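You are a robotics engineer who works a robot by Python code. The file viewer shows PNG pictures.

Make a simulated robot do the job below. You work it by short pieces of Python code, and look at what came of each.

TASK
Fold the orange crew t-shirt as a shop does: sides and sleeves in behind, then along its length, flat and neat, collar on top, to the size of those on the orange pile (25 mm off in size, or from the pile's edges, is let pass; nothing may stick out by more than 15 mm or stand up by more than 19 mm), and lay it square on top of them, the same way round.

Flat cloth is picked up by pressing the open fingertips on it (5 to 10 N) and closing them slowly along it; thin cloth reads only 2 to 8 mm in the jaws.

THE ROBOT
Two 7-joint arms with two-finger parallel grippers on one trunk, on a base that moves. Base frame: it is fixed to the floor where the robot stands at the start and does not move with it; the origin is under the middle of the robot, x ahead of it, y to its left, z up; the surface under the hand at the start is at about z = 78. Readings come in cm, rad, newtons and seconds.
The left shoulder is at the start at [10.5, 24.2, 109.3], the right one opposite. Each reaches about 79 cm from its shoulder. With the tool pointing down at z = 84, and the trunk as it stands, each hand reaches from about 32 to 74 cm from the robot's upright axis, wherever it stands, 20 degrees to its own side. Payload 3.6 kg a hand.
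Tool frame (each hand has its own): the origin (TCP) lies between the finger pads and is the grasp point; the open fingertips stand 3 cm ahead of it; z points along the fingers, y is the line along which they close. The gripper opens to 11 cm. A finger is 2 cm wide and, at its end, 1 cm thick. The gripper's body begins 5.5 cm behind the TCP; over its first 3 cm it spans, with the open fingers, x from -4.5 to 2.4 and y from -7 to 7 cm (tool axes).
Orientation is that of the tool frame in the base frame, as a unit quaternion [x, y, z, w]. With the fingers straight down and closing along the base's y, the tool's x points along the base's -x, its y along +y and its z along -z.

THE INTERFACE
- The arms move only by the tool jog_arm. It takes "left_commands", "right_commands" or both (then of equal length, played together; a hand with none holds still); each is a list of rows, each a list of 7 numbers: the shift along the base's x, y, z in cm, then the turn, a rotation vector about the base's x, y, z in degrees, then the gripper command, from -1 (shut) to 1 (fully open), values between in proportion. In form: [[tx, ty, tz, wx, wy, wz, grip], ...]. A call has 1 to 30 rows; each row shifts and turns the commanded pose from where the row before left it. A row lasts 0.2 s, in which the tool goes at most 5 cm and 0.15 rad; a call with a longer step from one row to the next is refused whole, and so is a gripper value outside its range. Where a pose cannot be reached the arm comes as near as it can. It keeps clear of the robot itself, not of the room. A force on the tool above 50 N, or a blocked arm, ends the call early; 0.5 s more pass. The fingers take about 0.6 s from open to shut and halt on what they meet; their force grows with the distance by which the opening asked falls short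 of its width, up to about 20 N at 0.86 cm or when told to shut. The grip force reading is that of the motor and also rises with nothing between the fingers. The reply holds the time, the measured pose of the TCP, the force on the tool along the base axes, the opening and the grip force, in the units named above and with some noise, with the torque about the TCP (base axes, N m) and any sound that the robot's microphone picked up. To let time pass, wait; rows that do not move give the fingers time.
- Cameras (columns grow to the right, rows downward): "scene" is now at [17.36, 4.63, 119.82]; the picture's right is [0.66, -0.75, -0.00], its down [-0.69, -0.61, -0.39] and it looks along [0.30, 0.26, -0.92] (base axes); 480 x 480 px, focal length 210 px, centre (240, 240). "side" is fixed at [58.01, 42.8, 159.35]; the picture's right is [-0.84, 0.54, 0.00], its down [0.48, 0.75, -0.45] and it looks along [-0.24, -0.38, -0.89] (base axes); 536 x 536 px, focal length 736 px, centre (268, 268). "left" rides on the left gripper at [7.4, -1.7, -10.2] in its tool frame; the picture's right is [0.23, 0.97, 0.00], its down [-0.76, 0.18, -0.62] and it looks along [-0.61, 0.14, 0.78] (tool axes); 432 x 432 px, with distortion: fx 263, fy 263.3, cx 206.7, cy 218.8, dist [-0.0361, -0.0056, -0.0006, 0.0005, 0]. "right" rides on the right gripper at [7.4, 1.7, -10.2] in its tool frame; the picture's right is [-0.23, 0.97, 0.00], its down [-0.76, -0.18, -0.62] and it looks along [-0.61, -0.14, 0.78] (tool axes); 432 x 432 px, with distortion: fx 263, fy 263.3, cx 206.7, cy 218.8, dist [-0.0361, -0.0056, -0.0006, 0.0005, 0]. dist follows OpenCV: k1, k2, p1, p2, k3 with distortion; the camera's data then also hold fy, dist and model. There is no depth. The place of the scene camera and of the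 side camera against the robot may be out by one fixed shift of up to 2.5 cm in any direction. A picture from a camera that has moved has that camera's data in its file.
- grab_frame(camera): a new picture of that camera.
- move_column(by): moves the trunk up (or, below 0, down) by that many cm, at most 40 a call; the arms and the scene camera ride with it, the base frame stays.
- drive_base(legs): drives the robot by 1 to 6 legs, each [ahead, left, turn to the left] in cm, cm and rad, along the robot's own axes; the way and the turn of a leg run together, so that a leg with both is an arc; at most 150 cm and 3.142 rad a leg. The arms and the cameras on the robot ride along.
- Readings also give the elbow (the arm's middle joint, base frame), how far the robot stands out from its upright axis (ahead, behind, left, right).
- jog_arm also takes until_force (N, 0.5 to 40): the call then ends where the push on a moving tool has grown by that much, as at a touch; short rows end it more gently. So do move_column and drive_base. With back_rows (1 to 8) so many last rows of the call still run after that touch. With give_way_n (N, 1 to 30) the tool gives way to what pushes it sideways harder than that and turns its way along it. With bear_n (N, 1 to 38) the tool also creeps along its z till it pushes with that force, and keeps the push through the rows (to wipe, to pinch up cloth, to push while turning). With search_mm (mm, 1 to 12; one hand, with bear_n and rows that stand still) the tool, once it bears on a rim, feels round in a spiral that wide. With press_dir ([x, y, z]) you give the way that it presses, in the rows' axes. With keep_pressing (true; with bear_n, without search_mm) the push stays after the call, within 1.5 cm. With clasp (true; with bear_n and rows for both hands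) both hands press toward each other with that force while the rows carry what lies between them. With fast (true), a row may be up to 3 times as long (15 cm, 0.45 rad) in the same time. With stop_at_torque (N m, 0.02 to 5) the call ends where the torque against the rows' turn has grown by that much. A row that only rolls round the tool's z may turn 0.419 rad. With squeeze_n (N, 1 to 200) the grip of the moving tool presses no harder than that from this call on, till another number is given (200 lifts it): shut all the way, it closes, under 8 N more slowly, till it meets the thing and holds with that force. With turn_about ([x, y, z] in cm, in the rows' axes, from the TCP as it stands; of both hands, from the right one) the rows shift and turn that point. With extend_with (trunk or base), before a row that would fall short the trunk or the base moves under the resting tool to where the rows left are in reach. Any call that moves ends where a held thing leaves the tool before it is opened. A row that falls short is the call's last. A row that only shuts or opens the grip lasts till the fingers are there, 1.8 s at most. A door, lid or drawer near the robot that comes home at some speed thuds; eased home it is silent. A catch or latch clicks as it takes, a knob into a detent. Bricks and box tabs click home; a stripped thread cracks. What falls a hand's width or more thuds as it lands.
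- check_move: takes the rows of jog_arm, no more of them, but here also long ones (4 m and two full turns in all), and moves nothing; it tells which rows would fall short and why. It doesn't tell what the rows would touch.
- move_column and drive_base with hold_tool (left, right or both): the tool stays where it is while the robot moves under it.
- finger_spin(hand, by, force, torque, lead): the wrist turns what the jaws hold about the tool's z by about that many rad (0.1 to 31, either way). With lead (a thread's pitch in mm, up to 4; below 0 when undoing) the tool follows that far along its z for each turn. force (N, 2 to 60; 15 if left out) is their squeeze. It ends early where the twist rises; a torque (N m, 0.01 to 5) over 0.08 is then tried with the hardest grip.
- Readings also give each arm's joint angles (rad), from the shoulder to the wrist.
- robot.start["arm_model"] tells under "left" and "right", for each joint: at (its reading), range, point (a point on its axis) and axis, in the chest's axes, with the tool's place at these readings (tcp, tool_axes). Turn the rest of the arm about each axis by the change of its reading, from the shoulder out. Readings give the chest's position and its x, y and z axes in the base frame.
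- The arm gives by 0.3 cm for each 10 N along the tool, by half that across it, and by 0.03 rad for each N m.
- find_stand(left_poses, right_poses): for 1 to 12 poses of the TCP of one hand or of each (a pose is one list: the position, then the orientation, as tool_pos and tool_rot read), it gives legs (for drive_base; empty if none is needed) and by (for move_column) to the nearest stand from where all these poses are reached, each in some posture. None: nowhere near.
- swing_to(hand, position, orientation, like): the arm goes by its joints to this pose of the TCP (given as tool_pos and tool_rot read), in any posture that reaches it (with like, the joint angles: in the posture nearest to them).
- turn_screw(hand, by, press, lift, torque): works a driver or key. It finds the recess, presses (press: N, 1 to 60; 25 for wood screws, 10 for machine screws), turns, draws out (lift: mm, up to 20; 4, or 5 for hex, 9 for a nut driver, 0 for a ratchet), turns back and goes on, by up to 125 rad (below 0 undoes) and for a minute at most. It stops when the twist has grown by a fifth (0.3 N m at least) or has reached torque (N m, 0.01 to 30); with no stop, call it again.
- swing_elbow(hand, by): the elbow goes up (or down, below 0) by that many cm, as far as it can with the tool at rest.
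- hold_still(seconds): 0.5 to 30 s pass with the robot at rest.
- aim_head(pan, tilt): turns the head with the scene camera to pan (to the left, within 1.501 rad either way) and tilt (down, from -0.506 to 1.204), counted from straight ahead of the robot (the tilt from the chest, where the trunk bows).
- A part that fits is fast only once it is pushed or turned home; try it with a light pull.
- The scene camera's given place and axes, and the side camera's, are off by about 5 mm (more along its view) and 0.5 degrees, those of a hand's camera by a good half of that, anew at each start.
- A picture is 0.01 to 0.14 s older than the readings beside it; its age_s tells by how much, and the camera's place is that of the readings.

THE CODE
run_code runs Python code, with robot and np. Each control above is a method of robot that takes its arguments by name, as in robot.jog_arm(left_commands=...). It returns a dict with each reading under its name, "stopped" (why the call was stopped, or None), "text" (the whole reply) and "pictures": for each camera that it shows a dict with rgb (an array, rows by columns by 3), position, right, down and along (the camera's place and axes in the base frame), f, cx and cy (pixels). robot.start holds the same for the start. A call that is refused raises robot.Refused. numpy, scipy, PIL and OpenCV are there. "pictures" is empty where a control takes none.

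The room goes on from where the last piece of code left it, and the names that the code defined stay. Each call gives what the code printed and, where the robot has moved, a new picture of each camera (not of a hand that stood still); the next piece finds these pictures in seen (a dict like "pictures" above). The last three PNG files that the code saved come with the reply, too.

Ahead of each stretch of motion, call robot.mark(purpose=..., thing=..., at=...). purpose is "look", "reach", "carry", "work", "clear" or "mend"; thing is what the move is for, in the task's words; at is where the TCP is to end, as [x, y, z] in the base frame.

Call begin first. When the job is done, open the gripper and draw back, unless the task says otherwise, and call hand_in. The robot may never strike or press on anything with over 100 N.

Request:
begin()

```text
The code runs in /workdir/runs/start0.
time: 0.0
left_tool_pos: [38.99, 44.38, 102.52]
left_tool_rot: [0.0, 1.0, -0.003, 0.003]
left_wrist_force: [0.0, 0.0, 0.0]
left_ft_torque: [0.0, 0.0, 0.0]
left_grip_width: 10.98
left_finger_force: 0.1
left_joint angles: [1.206, 1.506, -0.518, 2.021, 2.817, -2.615, 1.607]
left_elbow: [14.8, 55.19, 109.4]
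right_tool_pos: [34.42, 5.15, 109.99]
right_tool_rot: [-0.001, 1.0, 0.004, 0.002]
right_wrist_force: [0.0, 0.0, 0.0]
right_ft_torque: [0.0, 0.0, 0.0]
right_grip_width: 10.98
right_finger_force: 0.0
right_joint angles: [2.555, 0.087, -1.621, 1.777, 2.834, -1.738, 2.159]
right_elbow: [33.7, -23.99, 130.4]
trunk travel left (down, up): [-21.1, 55.2]
robot x, y, heading: [-0.05, 0.18, -0.003]
stands out: [44.0, 28.0, 62.0, 31.0]
chest position: [8.64, 0.02, 109.76]
chest axes: [[0.971, -0.0001, -0.2391], [0.0, 1.0, -0.0002], [0.2391, 0.0002, 0.971]]
head pan, tilt: [0.723, 1.166]
at 0 s; pictures: scene, right, left, side
```

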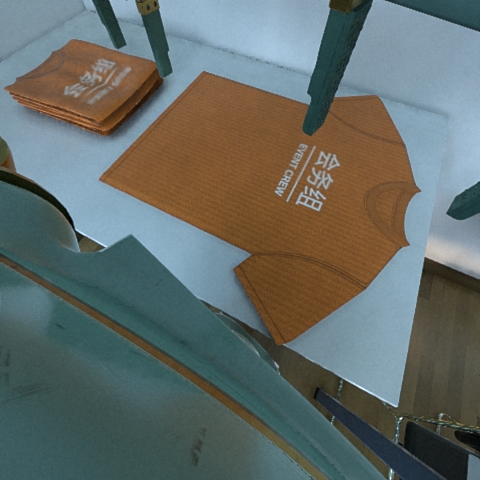

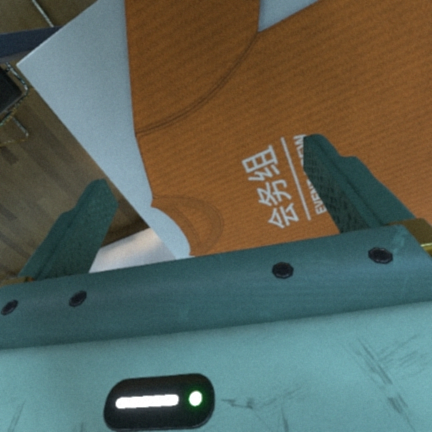

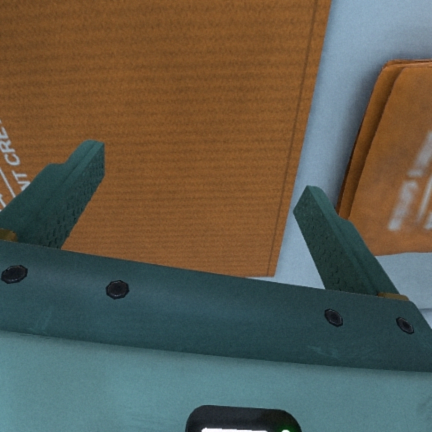

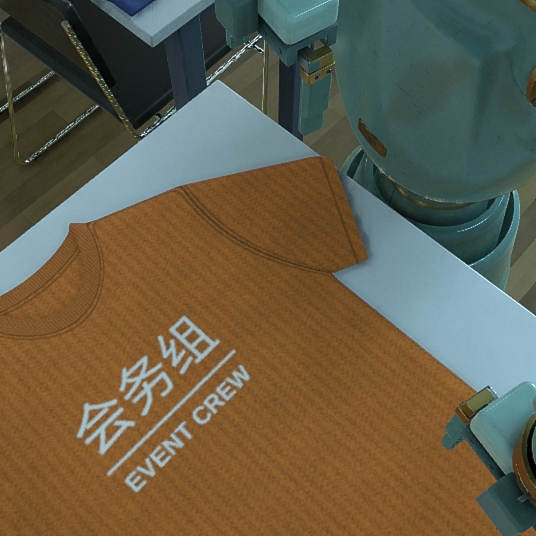

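```python
import cv2, json
from PIL import Image
print(robot.start.keys())
for k,v in robot.start['pictures'].items():
    print(k,{a:(b if a!='rgb' else b.shape) for a,b in v.items()})
print(robot.start['arm_model'])
def save(p,name,s=2,crop=None):
    im=p['rgb'] if isinstance(p,dict) else p
    if crop: im=im[crop[1]:crop[3],crop[0]:crop[2]]
    Image.fromarray(np.ascontiguousarray(im).astype(np.uint8)).resize((int(im.shape[1]*s),int(im.shape[0]*s)),Image.LANCZOS).save(name)
P=robot.start['pictures']
save(P['scene'],'a.png',2.5)
save(P['side'],'b.png',2)
```

```text
dict_keys(['stopped', 'text', 'time', 'left_tool_pos', 'left_tool_rot', 'left_wrist_force', 'left_ft_torque', 'left_grip_width', 'left_finger_force', 'left_joint angles', 'left_elbow', 'right_tool_pos', 'right_tool_rot', 'right_wrist_force', 'right_ft_torque', 'right_grip_width', 'right_finger_force', 'right_joint angles', 'right_elbow', 'trunk travel left (down, up)', 'robot x, y, heading', 'stands out', 'chest position', 'chest axes', 'head pan, tilt', 'pictures', 'arm_model'])
scene {'position': array([ 17.36,   4.63, 119.82]), 'right': array([ 6.609e-01, -7.505e-01, -2.000e-04]), 'down': array([-0.6901, -0.6076, -0.3933]), 'along': array([ 0.2951,  0.26  , -0.9194]), 'f': 210.5, 'cx': 240.0, 'cy': 240.0, 'age_s': 0.05, 'rgb': (480, 480, 3)}
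right {'position': array([ 26.99,   6.81, 120.28]), 'right': array([0.2255, 0.9742, 0.0093]), 'down': array([ 0.7582, -0.1815,  0.6262]), 'along': array([ 0.6118, -0.1341, -0.7796]), 'f': 263.0, 'cx': 206.7, 'cy': 218.8, 'fy': 263.3, 'dist': array([-0.0361, -0.0056, -0.0006,  0.0005,  0.    ]), 'model': 'radial', 'age_s': 0.04, 'rgb': (432, 432, 3)}
left {'position': array([ 31.6 ,  42.67, 112.76]), 'right': array([-0.2264,  0.974 , -0.0068]), 'down': array([0.7559, 0.18  , 0.6294]), 'along': array([ 0.6142,  0.1373, -0.7771]), 'f': 263.0, 'cx': 206.7, 'cy': 218.8, 'fy': 263.3, 'dist': array([-0.0361, -0.0056, -0.0006,  0.0005,  0.    ]), 'model': 'radial', 'age_s': 0.037, 'rgb': (432, 432, 3)}
side {'position': array([ 58.01,  42.8 , 159.35]), 'right': array([-0.8426,  0.5386,  0.    ]), 'down': array([ 0.48  ,  0.751 , -0.4533]), 'along': array([-0.2441, -0.382 , -0.8913]), 'f': 736.3, 'cx': 268.0, 'cy': 268.0, 'age_s': 0.104, 'rgb': (536, 536, 3)}
{'left': {'at': [1.20637, 1.50552, -0.51801, 2.02109, 2.81731, -2.61433, 1.6078], 'range': [[-1.15192, 2.96706], [-0.40143, 2.56563], [-2.56563, 2.56563], [0.03491, 2.51327], [-2.86234, 2.86234], [-2.86234, 2.86234], [-3.00197, 3.00197]], 'point': [[1.94, 17.34, 0.02], [1.94, 24.15, 0.02], [2.51, 33.49, -0.19], [6.08, 55.18, 1.16], [13.38, 53.49, 7.27], [26.45, 44.41, 18.68], [27.81, 44.39, 13.35]], 'axis': [[0.0001, -1.0, -0.0002], [0.356, -0.0002, 0.9345], [-0.0609, -0.9979, 0.023], [0.6339, -0.0564, -0.7714], [-0.6677, 0.4636, -0.5825], [-0.9619, 0.0342, 0.2711], [-0.2467, 0.0044, 0.9691]], 'slides': [False, False, False, False, False, False, False], 'tcp': [31.14, 44.33, 0.27], 'tool_axes': [[-0.9691, 0.0, -0.2467], [0.0011, 1.0, -0.0042], [0.2467, -0.0044, -0.9691]]}, 'right': {'at': [2.55551, 0.08657, -1.62071, 1.77622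, 2.83407, -1.73922, 2.15827], 'range': [[-1.15192, 2.96706], [-0.40143, 2.56563], [-2.56563, 2.56563], [0.03491, 2.51327], [-2.86234, 2.86234], [-2.86234, 2.86234], [-3.00197, 3.00197]], 'point': [[1.94, -17.39, 0.01], [1.94, -24.2, 0.01], [7.09, -25.01, 7.78], [19.38, -24.0, 26.04], [20.77, -14.51, 27.28], [20.29, 4.91, 24.82], [21.62, 4.96, 19.49]], 'axis': [[0.0001, -1.0, -0.0002], [0.8334, 0.0002, -0.5527], [0.5506, -0.0866, 0.8303], [-0.83, 0.0496, 0.5556], [-0.0249, 0.9918, -0.1257], [0.8186, 0.4861, -0.306], [0.2433, 0.0087, -0.9699]], 'slides': [False, False, False, False, False, False, False], 'tcp': [24.91, 5.08, 6.39], 'tool_axes': [[-0.97, -0.0025, -0.2433], [-0.0045, 1.0, 0.0079], [0.2433, 0.0087, -0.9699]]}}
at 0 s; pictures: a.png, b.png
```

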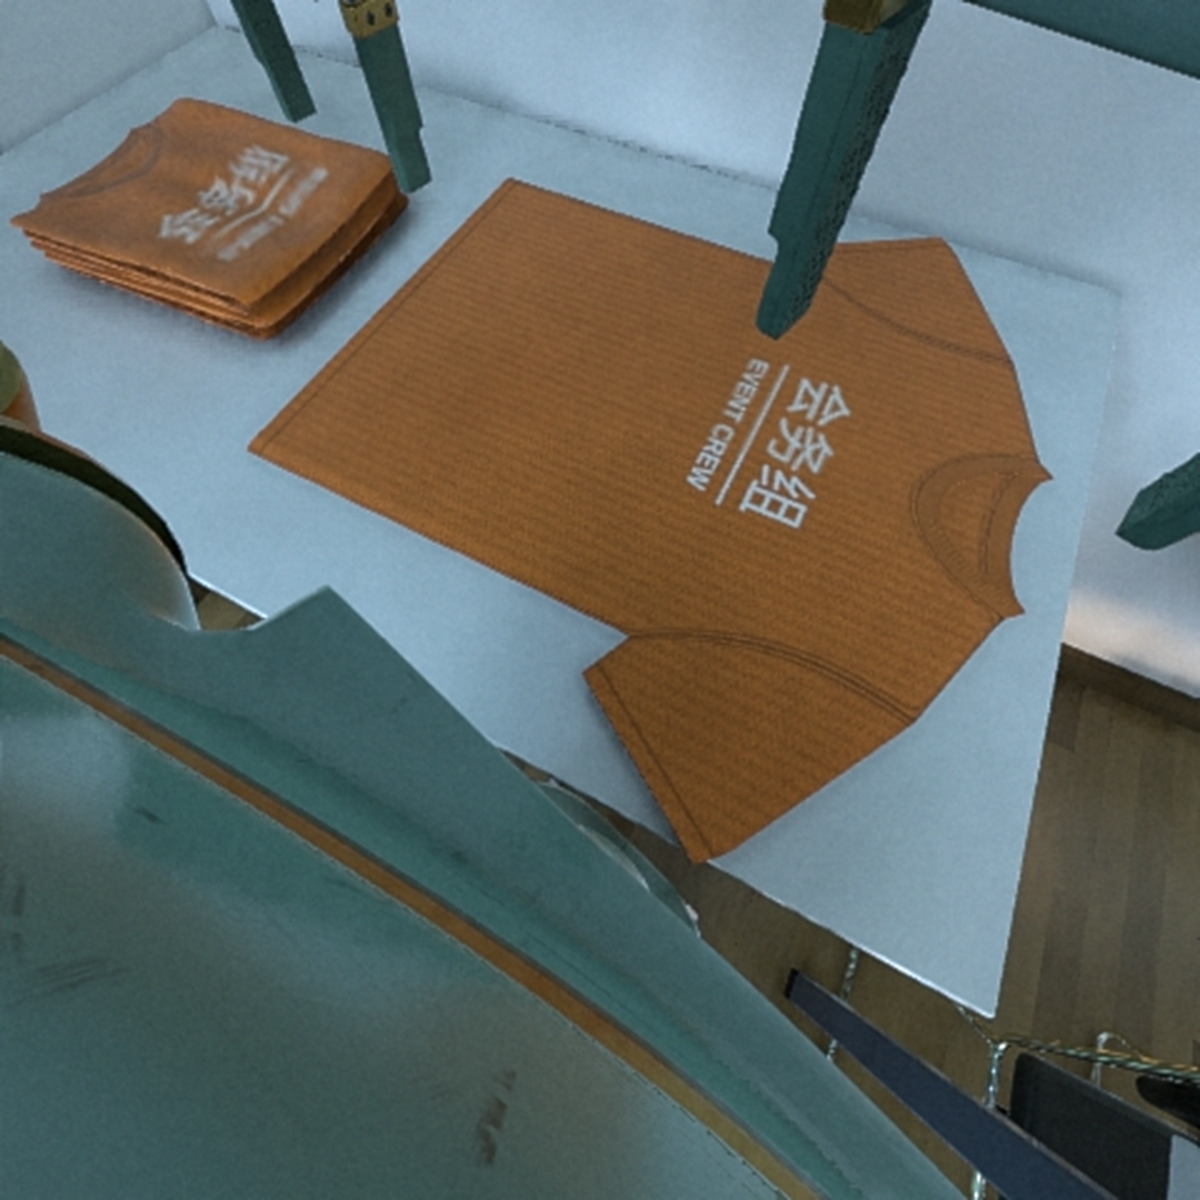

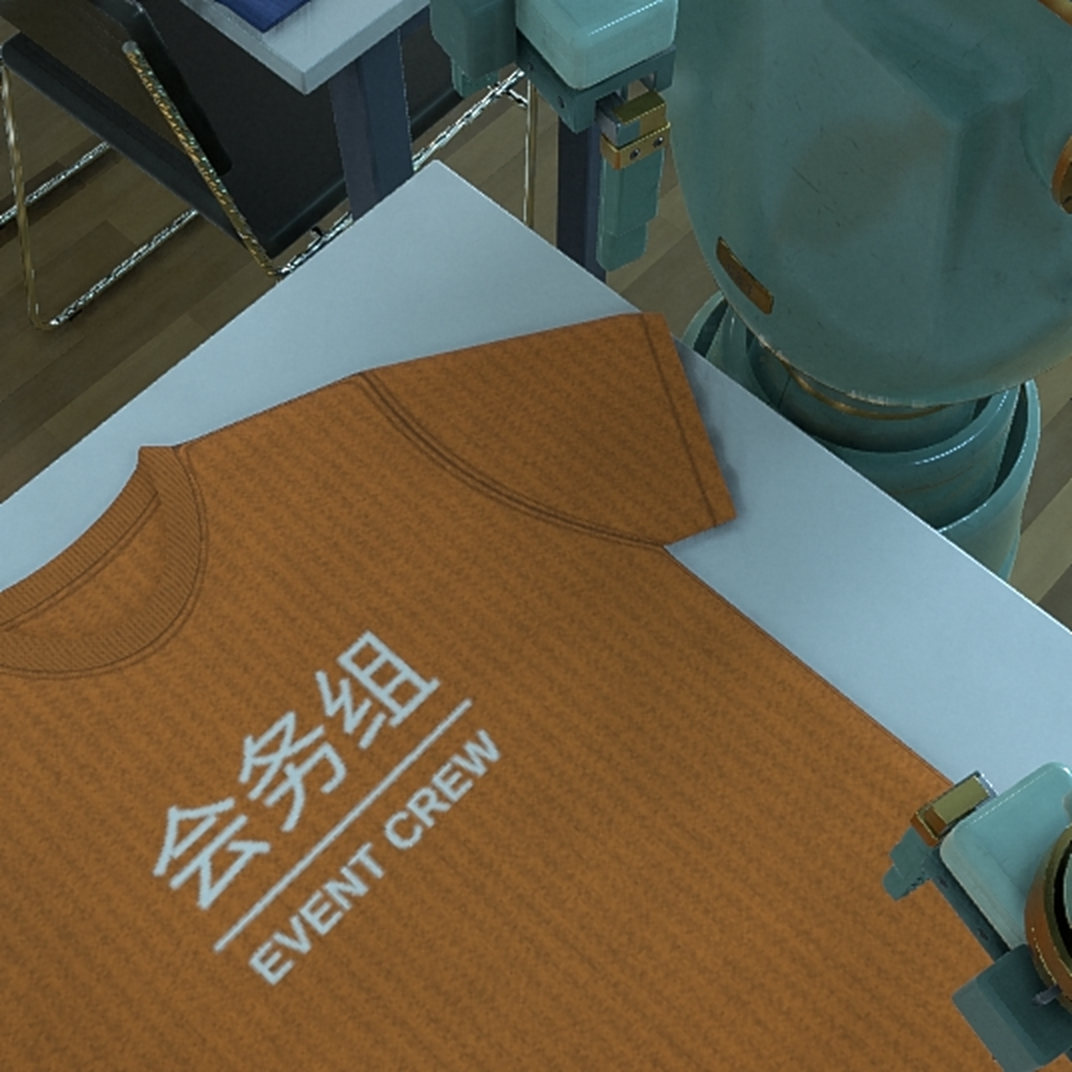

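```python
def ray(p,u,v):
    fx=p['f']; fy=p.get('fy',fx)
    if 'dist' in p:
        K=np.array([[fx,0,p['cx']],[0,fy,p['cy']],[0,0,1.]])
        x,y=cv2.undistortPoints(np.array([[[u,v]]],float),K,np.array(p['dist']))[0,0]
    else: x,y=(u-p['cx'])/fx,(v-p['cy'])/fy
    return x*np.array(p['right'])+y*np.array(p['down'])+np.array(p['along'])
def bp(p,u,v,z=78.):
    d=ray(p,u,v); o=np.array(p['position']); return o+d*(z-o[2])/d[2]
def proj(p,X):
    X=np.asarray(X,float); d=X-np.array(p['position'])
    zc=d@np.array(p['along']); x=d@np.array(p['right'])/zc; y=d@np.array(p['down'])/zc
    if 'dist' in p:
        k1,k2,p1,p2,k3=p['dist']; r2=x*x+y*y; rad=1+k1*r2+k2*r2*r2
        bad=r2>3
        x,y=x*rad+2*p1*x*y+p2*(r2+2*x*x), y*rad+p1*(r2+2*y*y)+2*p2*x*y
        zc=np.where(bad,-1,zc)
    u=p['f']*x+p['cx']; v=p.get('fy',p['f'])*y+p['cy']
    return np.where(zc>0,u,-1e4),np.where(zc>0,v,-1e4)
def ortho(p,name=None,z=78.,xr=(5,90),yr=(-30,105),s=9,grid=5,pts=None):
    # image: up=+x, left=+y
    W=int((yr[1]-yr[0])*s); H=int((xr[1]-xr[0])*s)
    jj,ii=np.meshgrid(np.arange(W),np.arange(H))
    X=np.stack([xr[1]-ii/s,yr[1]-jj/s,np.full(ii.shape,z)],-1)
    u,v=proj(p,X)
    im=cv2.remap(np.ascontiguousarray(p['rgb']).astype(np.uint8),u.astype(np.float32),v.astype(np.float32),cv2.INTER_CUBIC)
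    if grid:
        ov=im.copy()
        for x in np.arange(np.ceil(xr[0]/grid)*grid,xr[1],grid):
            i=int(round((xr[1]-x)*s)); cv2.line(ov,(0,i),(W,i),(255,255,255),1); cv2.putText(im,'%g'%x,(2,i-2),0,0.45,(255,255,0),1); cv2.putText(ov,'%g'%x,(2,i-2),0,0.45,(255,255,0),1)
        for y in np.arange(np.ceil(yr[0]/grid)*grid,yr[1],grid):
            j=int(round((yr[1]-y)*s)); cv2.line(ov,(j,0),(j,H),(255,255,255),1); cv2.putText(im,'%g'%y,(j+2,12),0,0.45,(255,255,0),1); cv2.putText(ov,'%g'%y,(j+2,12),0,0.45,(255,255,0),1)
        im=cv2.addWeighted(im,0.78,ov,0.22,0)
    if pts is not None:
        for q in pts: cv2.circle(im,(int((yr[1]-q[1])*s),int((xr[1]-q[0])*s)),4,(255,0,0),1)
    if name: Image.fromarray(im).save(name)
    return im
ortho(P['scene'],'a.png'); ortho(P['side'],'b.png')
a=ortho(P['left']); b=ortho(P['right']); 
m=(a.sum(-1)>200)[...,None]
yy=np.arange(a.shape[1])[None,:,None]<(105-32)*9
Image.fromarray(np.where(yy,a,b)).save('c.png')
```

```text
at 0 s; pictures: a.png, b.png, c.png
```

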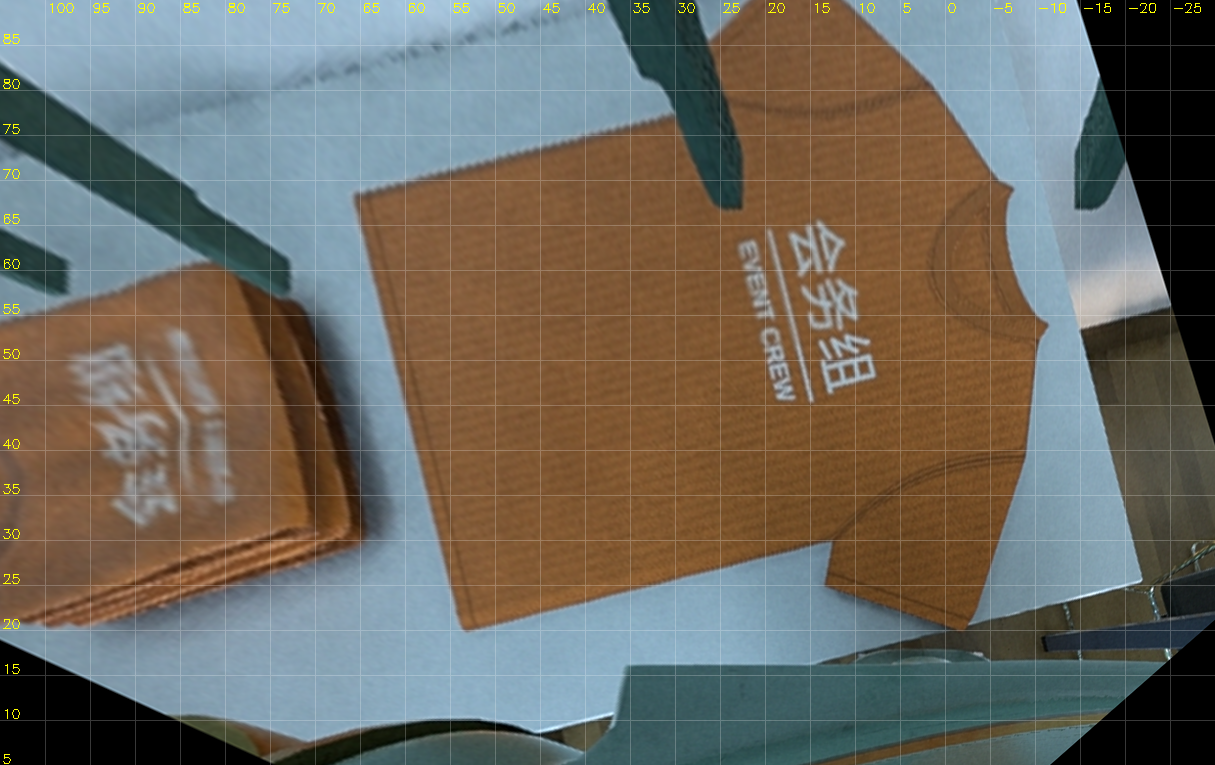

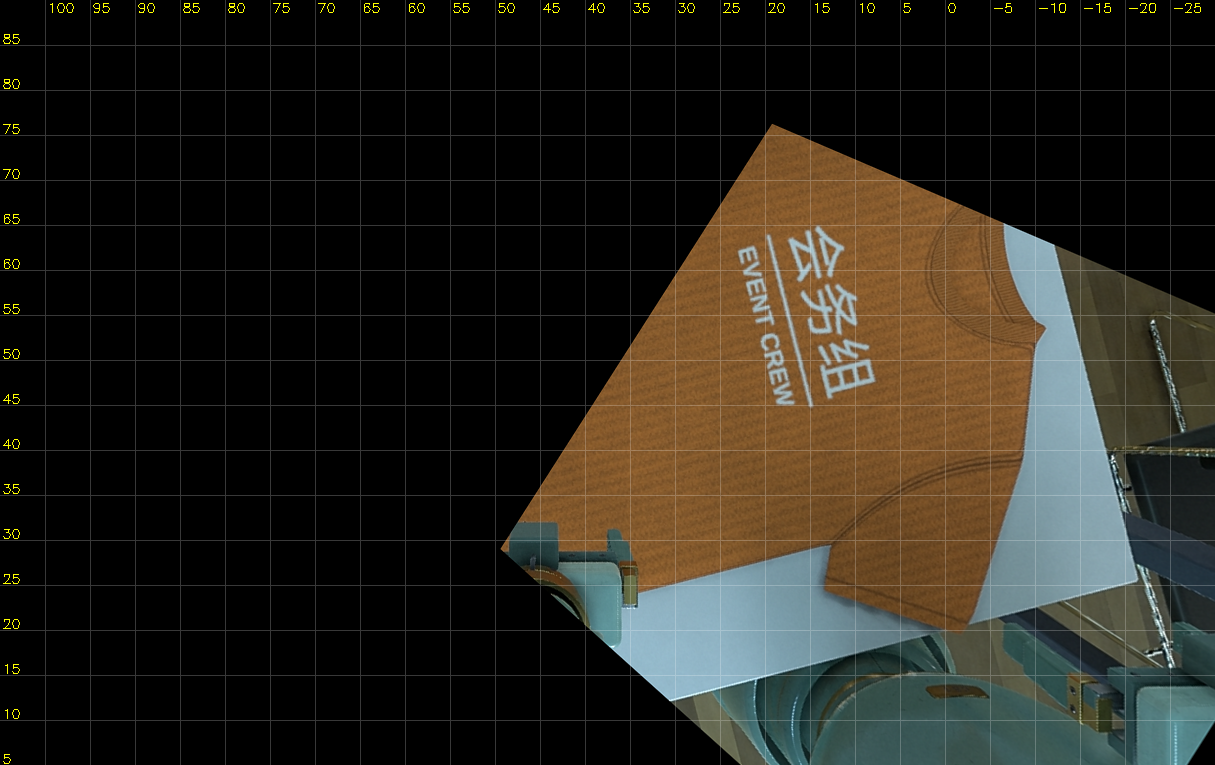

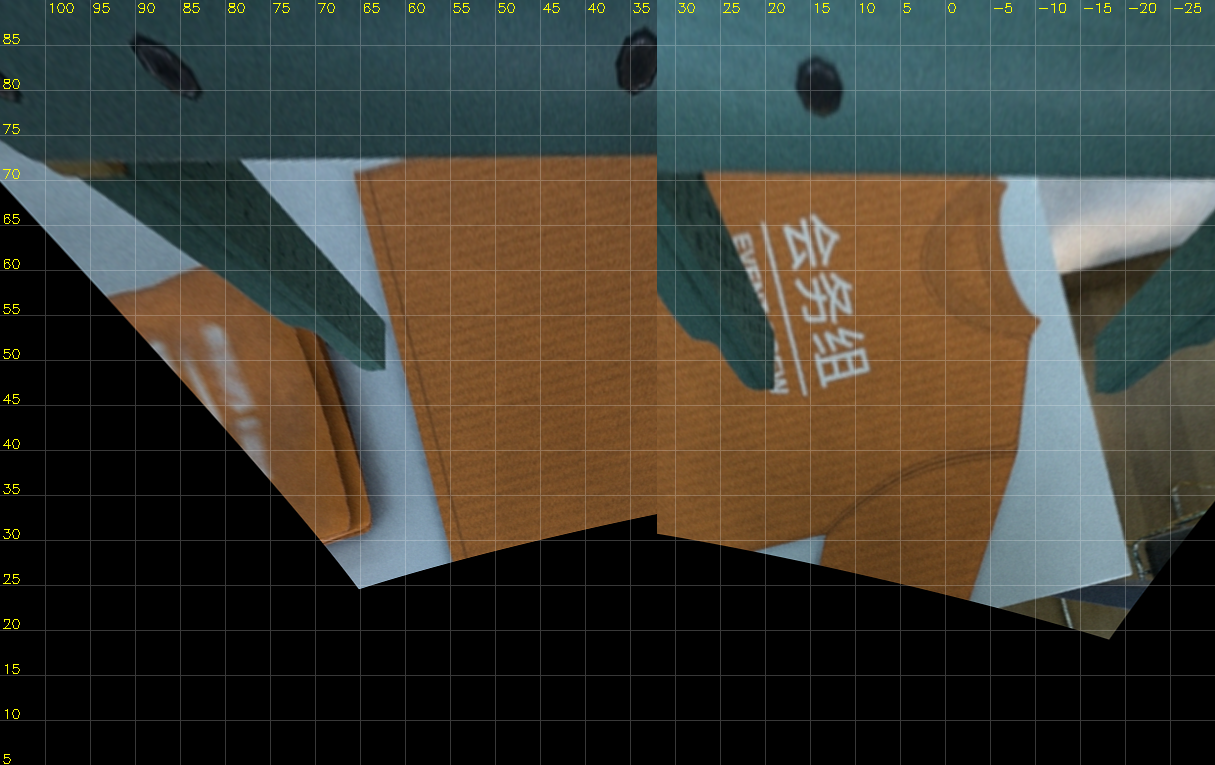

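```python
TH=np.radians(14.2)
EV=np.array([np.cos(TH),np.sin(TH),0]); EU=np.array([-np.sin(TH),np.cos(TH),0]); EZ=np.array([0,0,1.])
def B(v,u,z): return v*EV+u*EU+z*EZ
def T(X): X=np.asarray(X); return np.stack([X@EV,X@EU,X@EZ],-1)
def orthoT(p,name=None,z=78.,vr=(10,100),ur=(-35,110),s=8,grid=5,pts=None):
    q=dict(p)
    for k in ('position','right','down','along'): q[k]=T(np.array(p[k]))
    return ortho(q,name,z,vr,ur,s,grid,pts)
sc=P['scene']
for nm,(u,v) in dict(tabcornerFL=(215,28),tabL=(0,155),wallR=(1120,293),tabNR=(993,1017)).items():
    print(nm,T(bp(sc,u/2.5,v/2.5)).round(1))
for z in (78,82,84,86):
    print(z,[T(bp(sc,u/2.5,v/2.5,z)).round(1)[:2].tolist() for u,v in [(10,220),(250,305),(390,157),(180,98),(42,195),(132,130)]])
print('bottom',[T(bp(sc,u/2.5,v/2.5,78.5)).round(1)[:2].tolist() for u,v in [(45,255),(268,338),(408,203)]])
orthoT(sc,'a.png')
save(sc,'b.png',6,(0,20,180,150))
save(P['left'],'c.png',4,(280,30,432,290))
from scipy.spatial.transform import Rotation as Rot
def row_to(hand,cur,pos,R,g=0):
    p0=np.array(cur[hand+'_tool_pos']); R0=Rot.from_quat(cur[hand+'_tool_rot'])
    return list(np.array(pos)-p0)+list(np.degrees((R*R0.inv()).as_rotvec()))+[g]
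DOWN=Rot.from_quat([0,1,0,0])
def RZ(d): return Rot.from_euler('z',d,degrees=True)
def RY(d): return Rot.from_euler('y',d,degrees=True)
def RX(d): return Rot.from_euler('x',d,degrees=True)
r=robot.check_move(left_commands=[row_to('left',robot.start,[70,32,81],RZ(-90)*DOWN)],right_commands=[row_to('right',robot.start,[70,-32,81],RZ(90)*DOWN)])
print(r)
```

```text
tabcornerFL [ 94.9 109.7  78. ]
tabL [ 55.1 110.7  78. ]
wallR [ 95.4 -27.3  78. ]
tabNR [ 19.4 -27.5  78. ]
78 [[46.2, 97.7], [48.2, 60.5], [78.8, 63.4], [76.8, 99.4], [51.6, 98.3], [67.6, 99.3]]
82 [[43.5, 88.4], [45.3, 54.7], [73.0, 57.3], [71.2, 89.9], [48.3, 88.9], [62.9, 89.8]]
84 [[42.1, 83.7], [43.8, 51.8], [70.1, 54.3], [68.4, 85.2], [46.7, 84.2], [60.5, 85.1]]
86 [[40.8, 79.0], [42.4, 49.0], [67.2, 51.3], [65.6, 80.4], [45.1, 79.6], [58.1, 80.4]]
bottom [[43.2, 87.3], [44.8, 54.5], [71.1, 54.7]]
{'stopped': None, 'text': 'left hand would fall short: row 1 (row 1: the arm is stretched; short by 0.5 cm and 0.017 rad; the last pose is in reach with the trunk moved by -10.0 cm; with extend_with the robot looks for a place from which the rows are in reach)\nright hand would fall short: row 1 (row 1: the arm is stretched; short by 0.5 cm and 0.017 rad; the last pose is in reach with the trunk moved by -10.0 cm; with extend_with the robot looks for a place from which the rows are in reach)', 'left hand would fall short': 'row 1 (row 1: the arm is stretched; short by 0.5 cm and 0.017 rad; the last pose is in reach with the trunk moved by -10.0 cm; with extend_with the robot looks for a place from which the rows are in reach)', 'right hand would fall short': 'row 1 (row 1: the arm is stretched; short by 0.5 cm and 0.017 rad; the last pose is in reach with the trunk moved by -10.0 cm; with extend_with the robot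 looks for a place from which the rows are in reach)', 'pictures': {}}
at 0 s; pictures: scene, side, a.png, b.png, c.png
```

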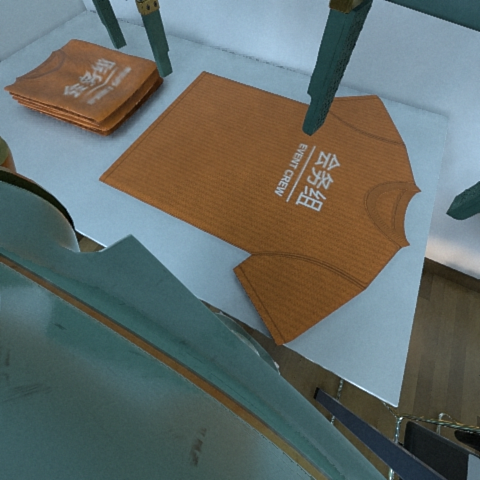

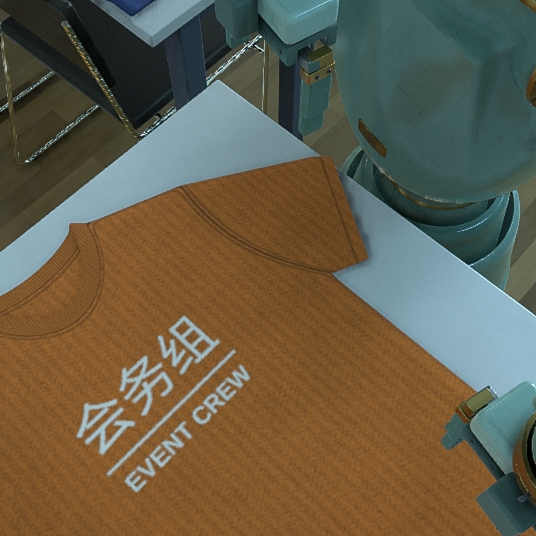

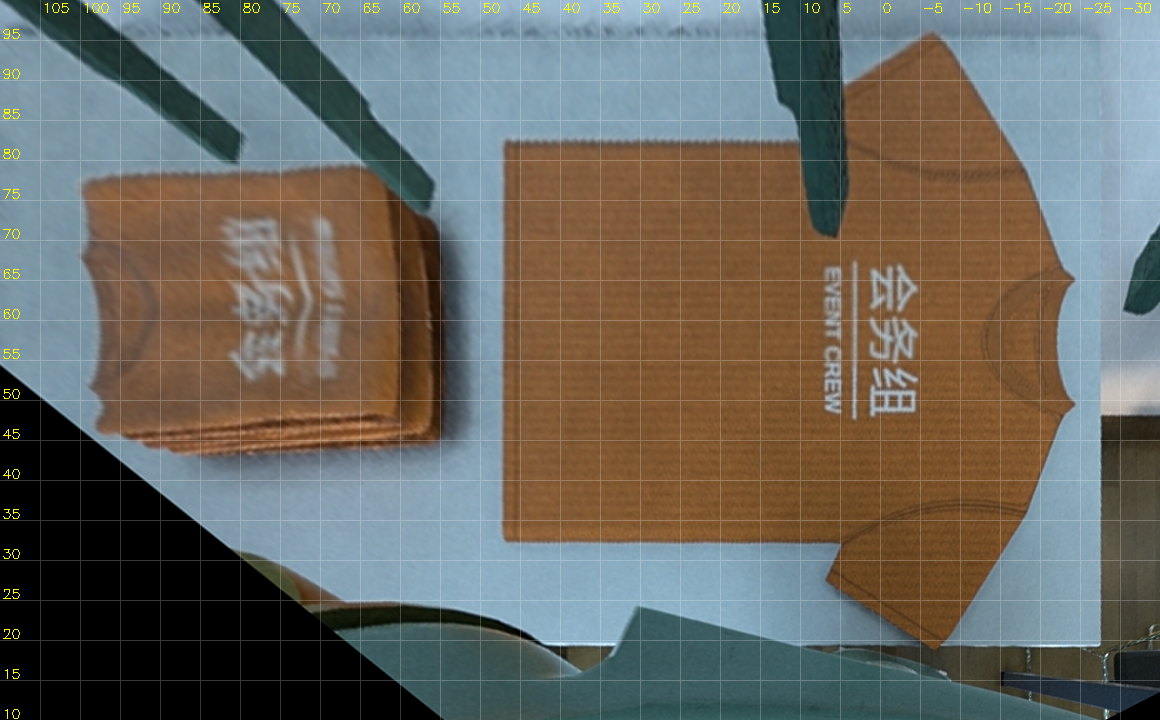

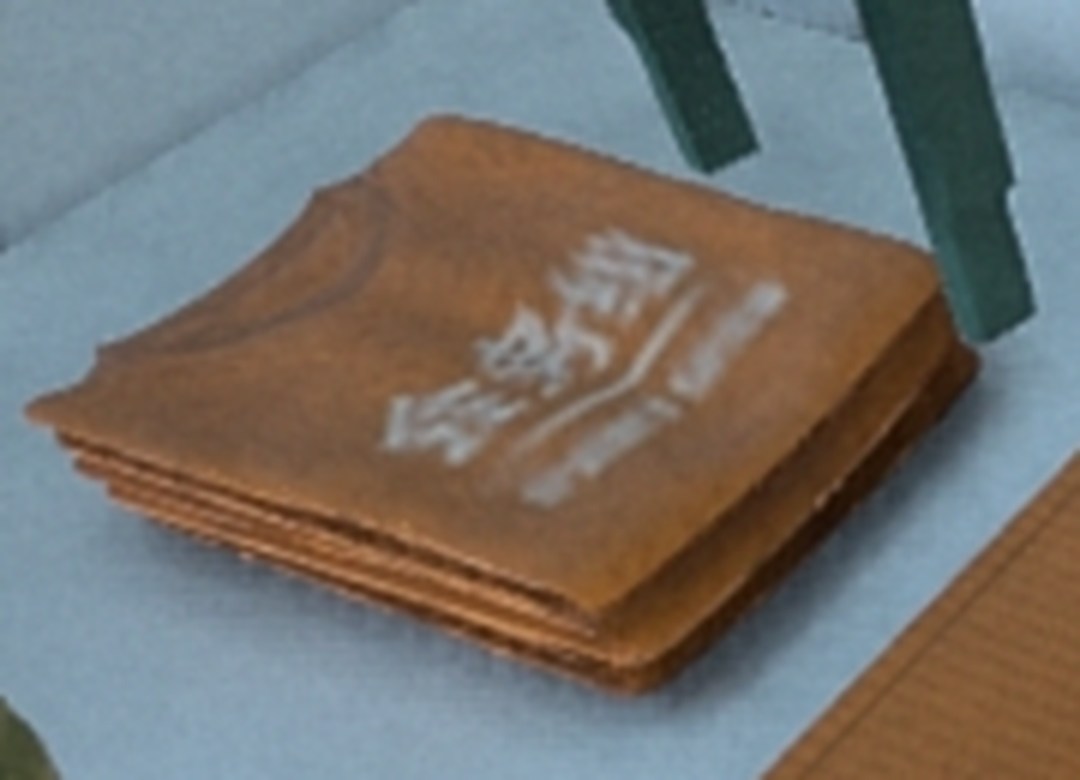

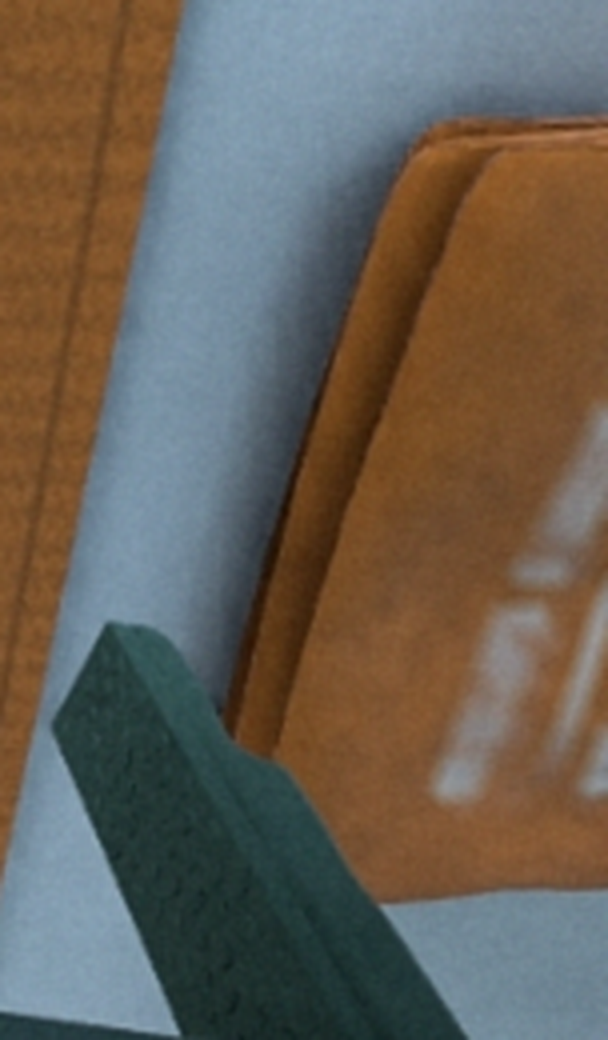

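```python
def chain(hand,cur,poses,g=0):
    p0=np.array(cur[hand+'_tool_pos']); R0=Rot.from_quat(cur[hand+'_tool_rot']); rows=[]
    for p,R in poses:
        p=np.array(p,float); rows.append([float(x) for x in list(p-p0)+list(np.degrees((R*R0.inv()).as_rotvec()))+[g]]); p0,R0=p,R
    return rows
def chk(cur,L=None,R=None):
    kw={}
    if L: kw['left_commands']=chain('left',cur,L)
    if R: kw['right_commands']=chain('right',cur,R)
    try: return robot.check_move(**kw)['text']
    except Exception as e: return 'ERR '+str(e)
for sg in (1,-1):
  for tilt in (0,-30,-60):
    def ps(s): 
        R=RZ(-90*s*sg)*DOWN
        return [([55,32*s,92],R),([55,32*s,81],R),([52,32*s,105],R),([42,32*s,125],RY(tilt/2)*R),([28,32*s,136],RY(tilt)*R),([45,32*s,115],RY(tilt/2)*R),([62,32*s,90],R),([69,32*s,82],R)]
    print(sg,tilt,chk(robot.start,ps(1),ps(-1)))
```

```text
1 0 left hand would fall short: row 4, 5, 6 (row 4: joint 5 at its end (1 is at the shoulder); short by 14.1 cm and 0.0 rad; another posture of the arm reaches the last pose; with extend_with the robot looks for a place from which the rows are in reach)
right hand would fall short: row 4, 5, 6 (row 4: joint 5 at its end (1 is at the shoulder); short by 14.1 cm and 0.0 rad; another posture of the arm reaches the last pose; with extend_with the robot looks for a place from which the rows are in reach)
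1 -30 left hand would fall short: row 4, 5, 6 (row 4: joint 1, 5 at its end (1 is at the shoulder); short by 7.7 cm and 0.087 rad; another posture of the arm reaches the last pose; with extend_with the robot looks for a place from which the rows are in reach)
right hand would fall short: row 4, 5, 6 (row 4: joint 1, 5 at its end (1 is at the shoulder); short by 7.8 cm and 0.087 rad; another posture of the arm reaches the last pose; with extend_with the robot looks for a place from which the rows are in reach)
1 -60 left hand would fall short: row 5, 6 (row 5: joint 1, 5 at its end (1 is at the shoulder); short by 10.2 cm and 0.297 rad; another posture of the arm reaches the last pose; with extend_with the robot looks for a place from which the rows are in reach)
right hand would fall short: row 5, 6 (row 5: joint 1, 5 at its end (1 is at the shoulder); short by 10.2 cm and 0.297 rad; another posture of the arm reaches the last pose; with extend_with the robot looks for a place from which the rows are in reach)
-1 0 left hand would fall short: row 4, 5, 6 (row 4: joint 5, 7 at its end (1 is at the shoulder); short by 14.1 cm and 0.0 rad; another posture of the arm reaches the last pose; with extend_with the robot looks for a place from which the rows are in reach)
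right hand would fall short: row 4, 5, 6 (row 4: joint 5 at its end (1 is at the shoulder); short by 14.1 cm and 0.0 rad; another posture of the arm reaches the last pose; with extend_with the robot looks for a place from which the rows are in reach)
-1 -30 left hand would fall short: row 4, 5, 6 (row 4: joint 1, 5, 7 at its end (1 is at the shoulder); short by 7.8 cm and 0.087 rad; another posture of the arm reaches the last pose; with extend_with the robot looks for a place from which the rows are in reach)
right hand would fall short: row 4, 5, 6 (row 4: joint 1, 5, 7 at its end (1 is at the shoulder); short by 7.7 cm and 0.087 rad; another posture of the arm reaches the last pose; with extend_with the robot looks for a place from which the rows are in reach)
-1 -60 left hand would fall short: row 4, 5, 6 (row 4: joint 1, 7 at its end (1 is at the shoulder); short by 7.8 cm and 0.175 rad; another posture of the arm reaches the last pose; with extend_with the robot looks for a place from which the rows are in reach)
right hand would fall short: row 4, 5, 6 (row 4: joint 1, 7 at its end (1 is at the shoulder); short by 7.8 cm and 0.175 rad; another posture of the arm reaches the last pose; with extend_with the robot looks for a place from which the rows are in reach)
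at 0 s; pictures: scene, side
```

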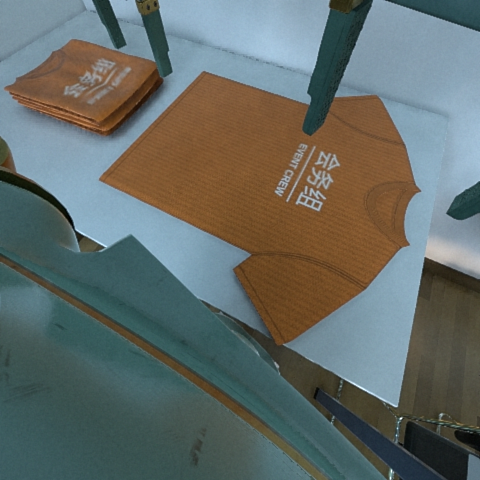

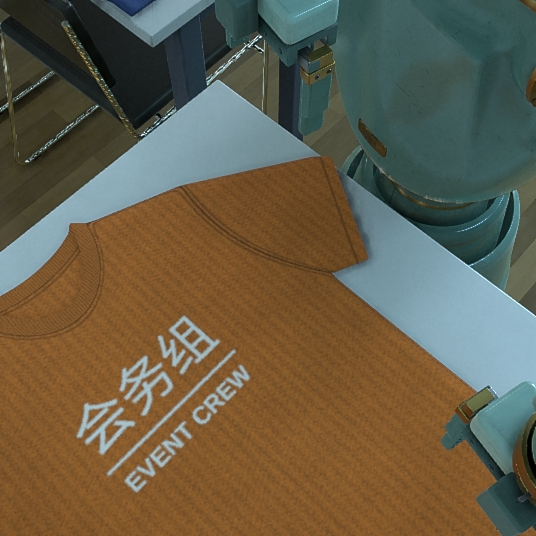

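```python
cur=robot.start
def leg_to(cur,v,u,head):
    x,y,h=cur['robot x, y, heading']; d=B(v,u,0)[:2]-np.array([x,y]); dh=head-h
    a=h+dh/2; k=1 if abs(dh)<1e-4 else (dh/2)/np.sin(dh/2)
    return [float(k*(d[0]*np.cos(a)+d[1]*np.sin(a))),float(k*(-d[0]*np.sin(a)+d[1]*np.cos(a))),float(dh)]
def st(r):
    x,y,h=r['robot x, y, heading']
    print('t',r['time'],'stopped',r['stopped'],'base vu',T([x,y,0])[:2].round(1),'head',round(np.degrees(h-TH),1),'chest',T(r['chest position']).round(1),'travel',r.get('trunk travel left (down, up)'))
    for hd in ('left','right'):
        print(' ',hd,T(r[hd+'_tool_pos']).round(2),'F',T(r[hd+'_wrist_force']).round(1),'w',r[hd+'_grip_width'],'gf',r[hd+'_finger_force'],'q',np.round(r[hd+'_joint angles'],2),'elb',T(r[hd+'_elbow']).round(0))
leg=leg_to(cur,-12,13,TH); print(leg)
robot.mark(purpose='reach',thing='orange crew t-shirt',at=[float(x) for x in B(43.4,45,81)])
cur=robot.drive_base(legs=[leg]); st(cur)
cur=robot.aim_head(pan=0.0,tilt=0.85); print(cur['text'])
```

```text
[-13.539735634003385, 11.24150173716985, 0.25083675378319475]
t 2.1 stopped None base vu [-11.9  12.9] head 0.1 chest [ -3.7  13.  109.8] travel [-21.1, 55.2]
  left [ 26.73  57.26 102.55] F [-0.2 -0.1  0. ] w 10.98 gf 0.1 q [ 1.21  1.5  -0.52  2.02  2.82 -2.62  1.61] elb [  3.  68. 109.]
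  right [ 22.08  18.04 109.99] F [0.  0.4 0.2] w 10.98 gf 0.2 q [ 2.56  0.09 -1.62  1.78  2.83 -1.74  2.16] elb [ 21. -11. 130.]
time: 3.5
left_tool_pos: [11.94, 62.05, 102.52]
left_tool_rot: [-0.123, 0.992, -0.002, 0.004]
left_wrist_force: [0.1, 0.0, -0.1]
left_ft_torque: [0.0, 0.01, 0.0]
left_grip_width: 10.98
left_finger_force: 0.0
left_joint angles: [1.208, 1.504, -0.518, 2.021, 2.819, -2.616, 1.611]
left_elbow: [-14.1, 66.69, 109.42]
right_tool_pos: [17.08, 22.89, 109.98]
right_tool_rot: [-0.125, 0.992, 0.005, 0.001]
right_wrist_force: [-0.3, -0.1, -0.1]
right_ft_torque: [0.02, -0.04, 0.0]
right_grip_width: 10.98
right_finger_force: 0.1
right_joint angles: [2.555, 0.087, -1.621, 1.777, 2.834, -1.74, 2.157]
right_elbow: [23.48, -5.5, 130.4]
trunk travel left (down, up): [-21.1, 55.2]
robot x, y, heading: [-14.68, 9.57, 0.25]
stands out: [44.0, 30.0, 62.0, 31.0]
chest position: [-6.66, 11.64, 109.78]
chest axes: [[0.9417, 0.2369, -0.2391], [-0.244, 0.9698, -0.0002], [0.2318, 0.0586, 0.971]]
head pan, tilt: [-0.002, 0.85]
at 4 s; pictures: scene, right, left, side
```

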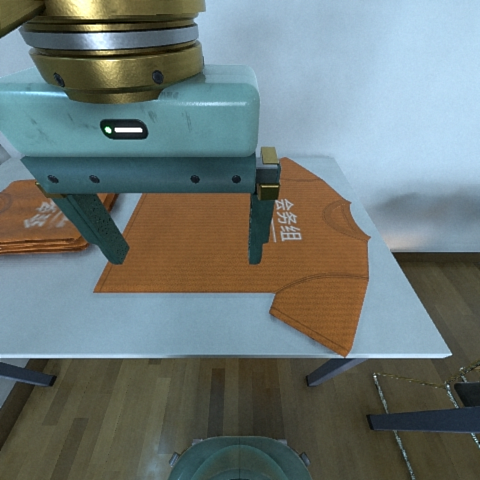

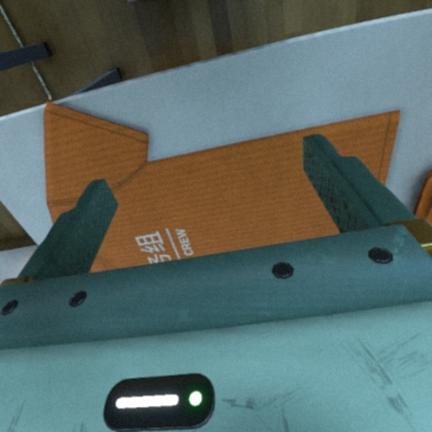

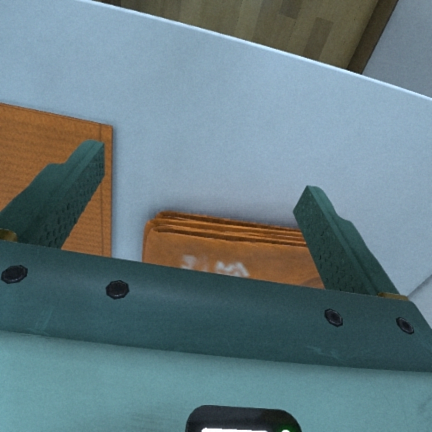

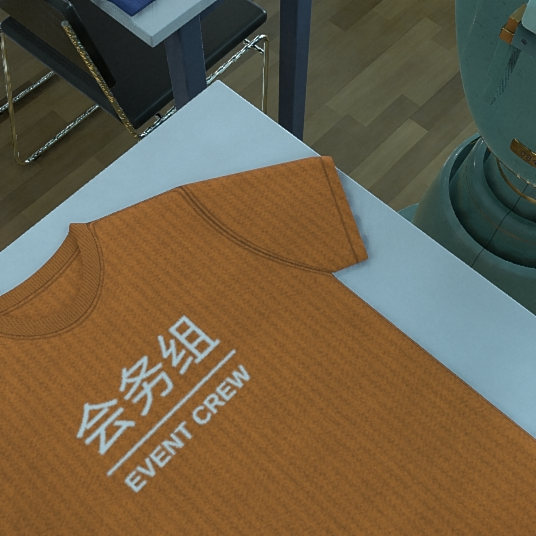

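```python
S1=dict(seen)
orthoT(S1['scene'],'a.png',z=78.2); orthoT(S1['right'],'b.png',z=78.2); orthoT(S1['left'],'c.png',z=78.2)
```

```text
at 4 s; pictures: a.png, b.png, c.png
```

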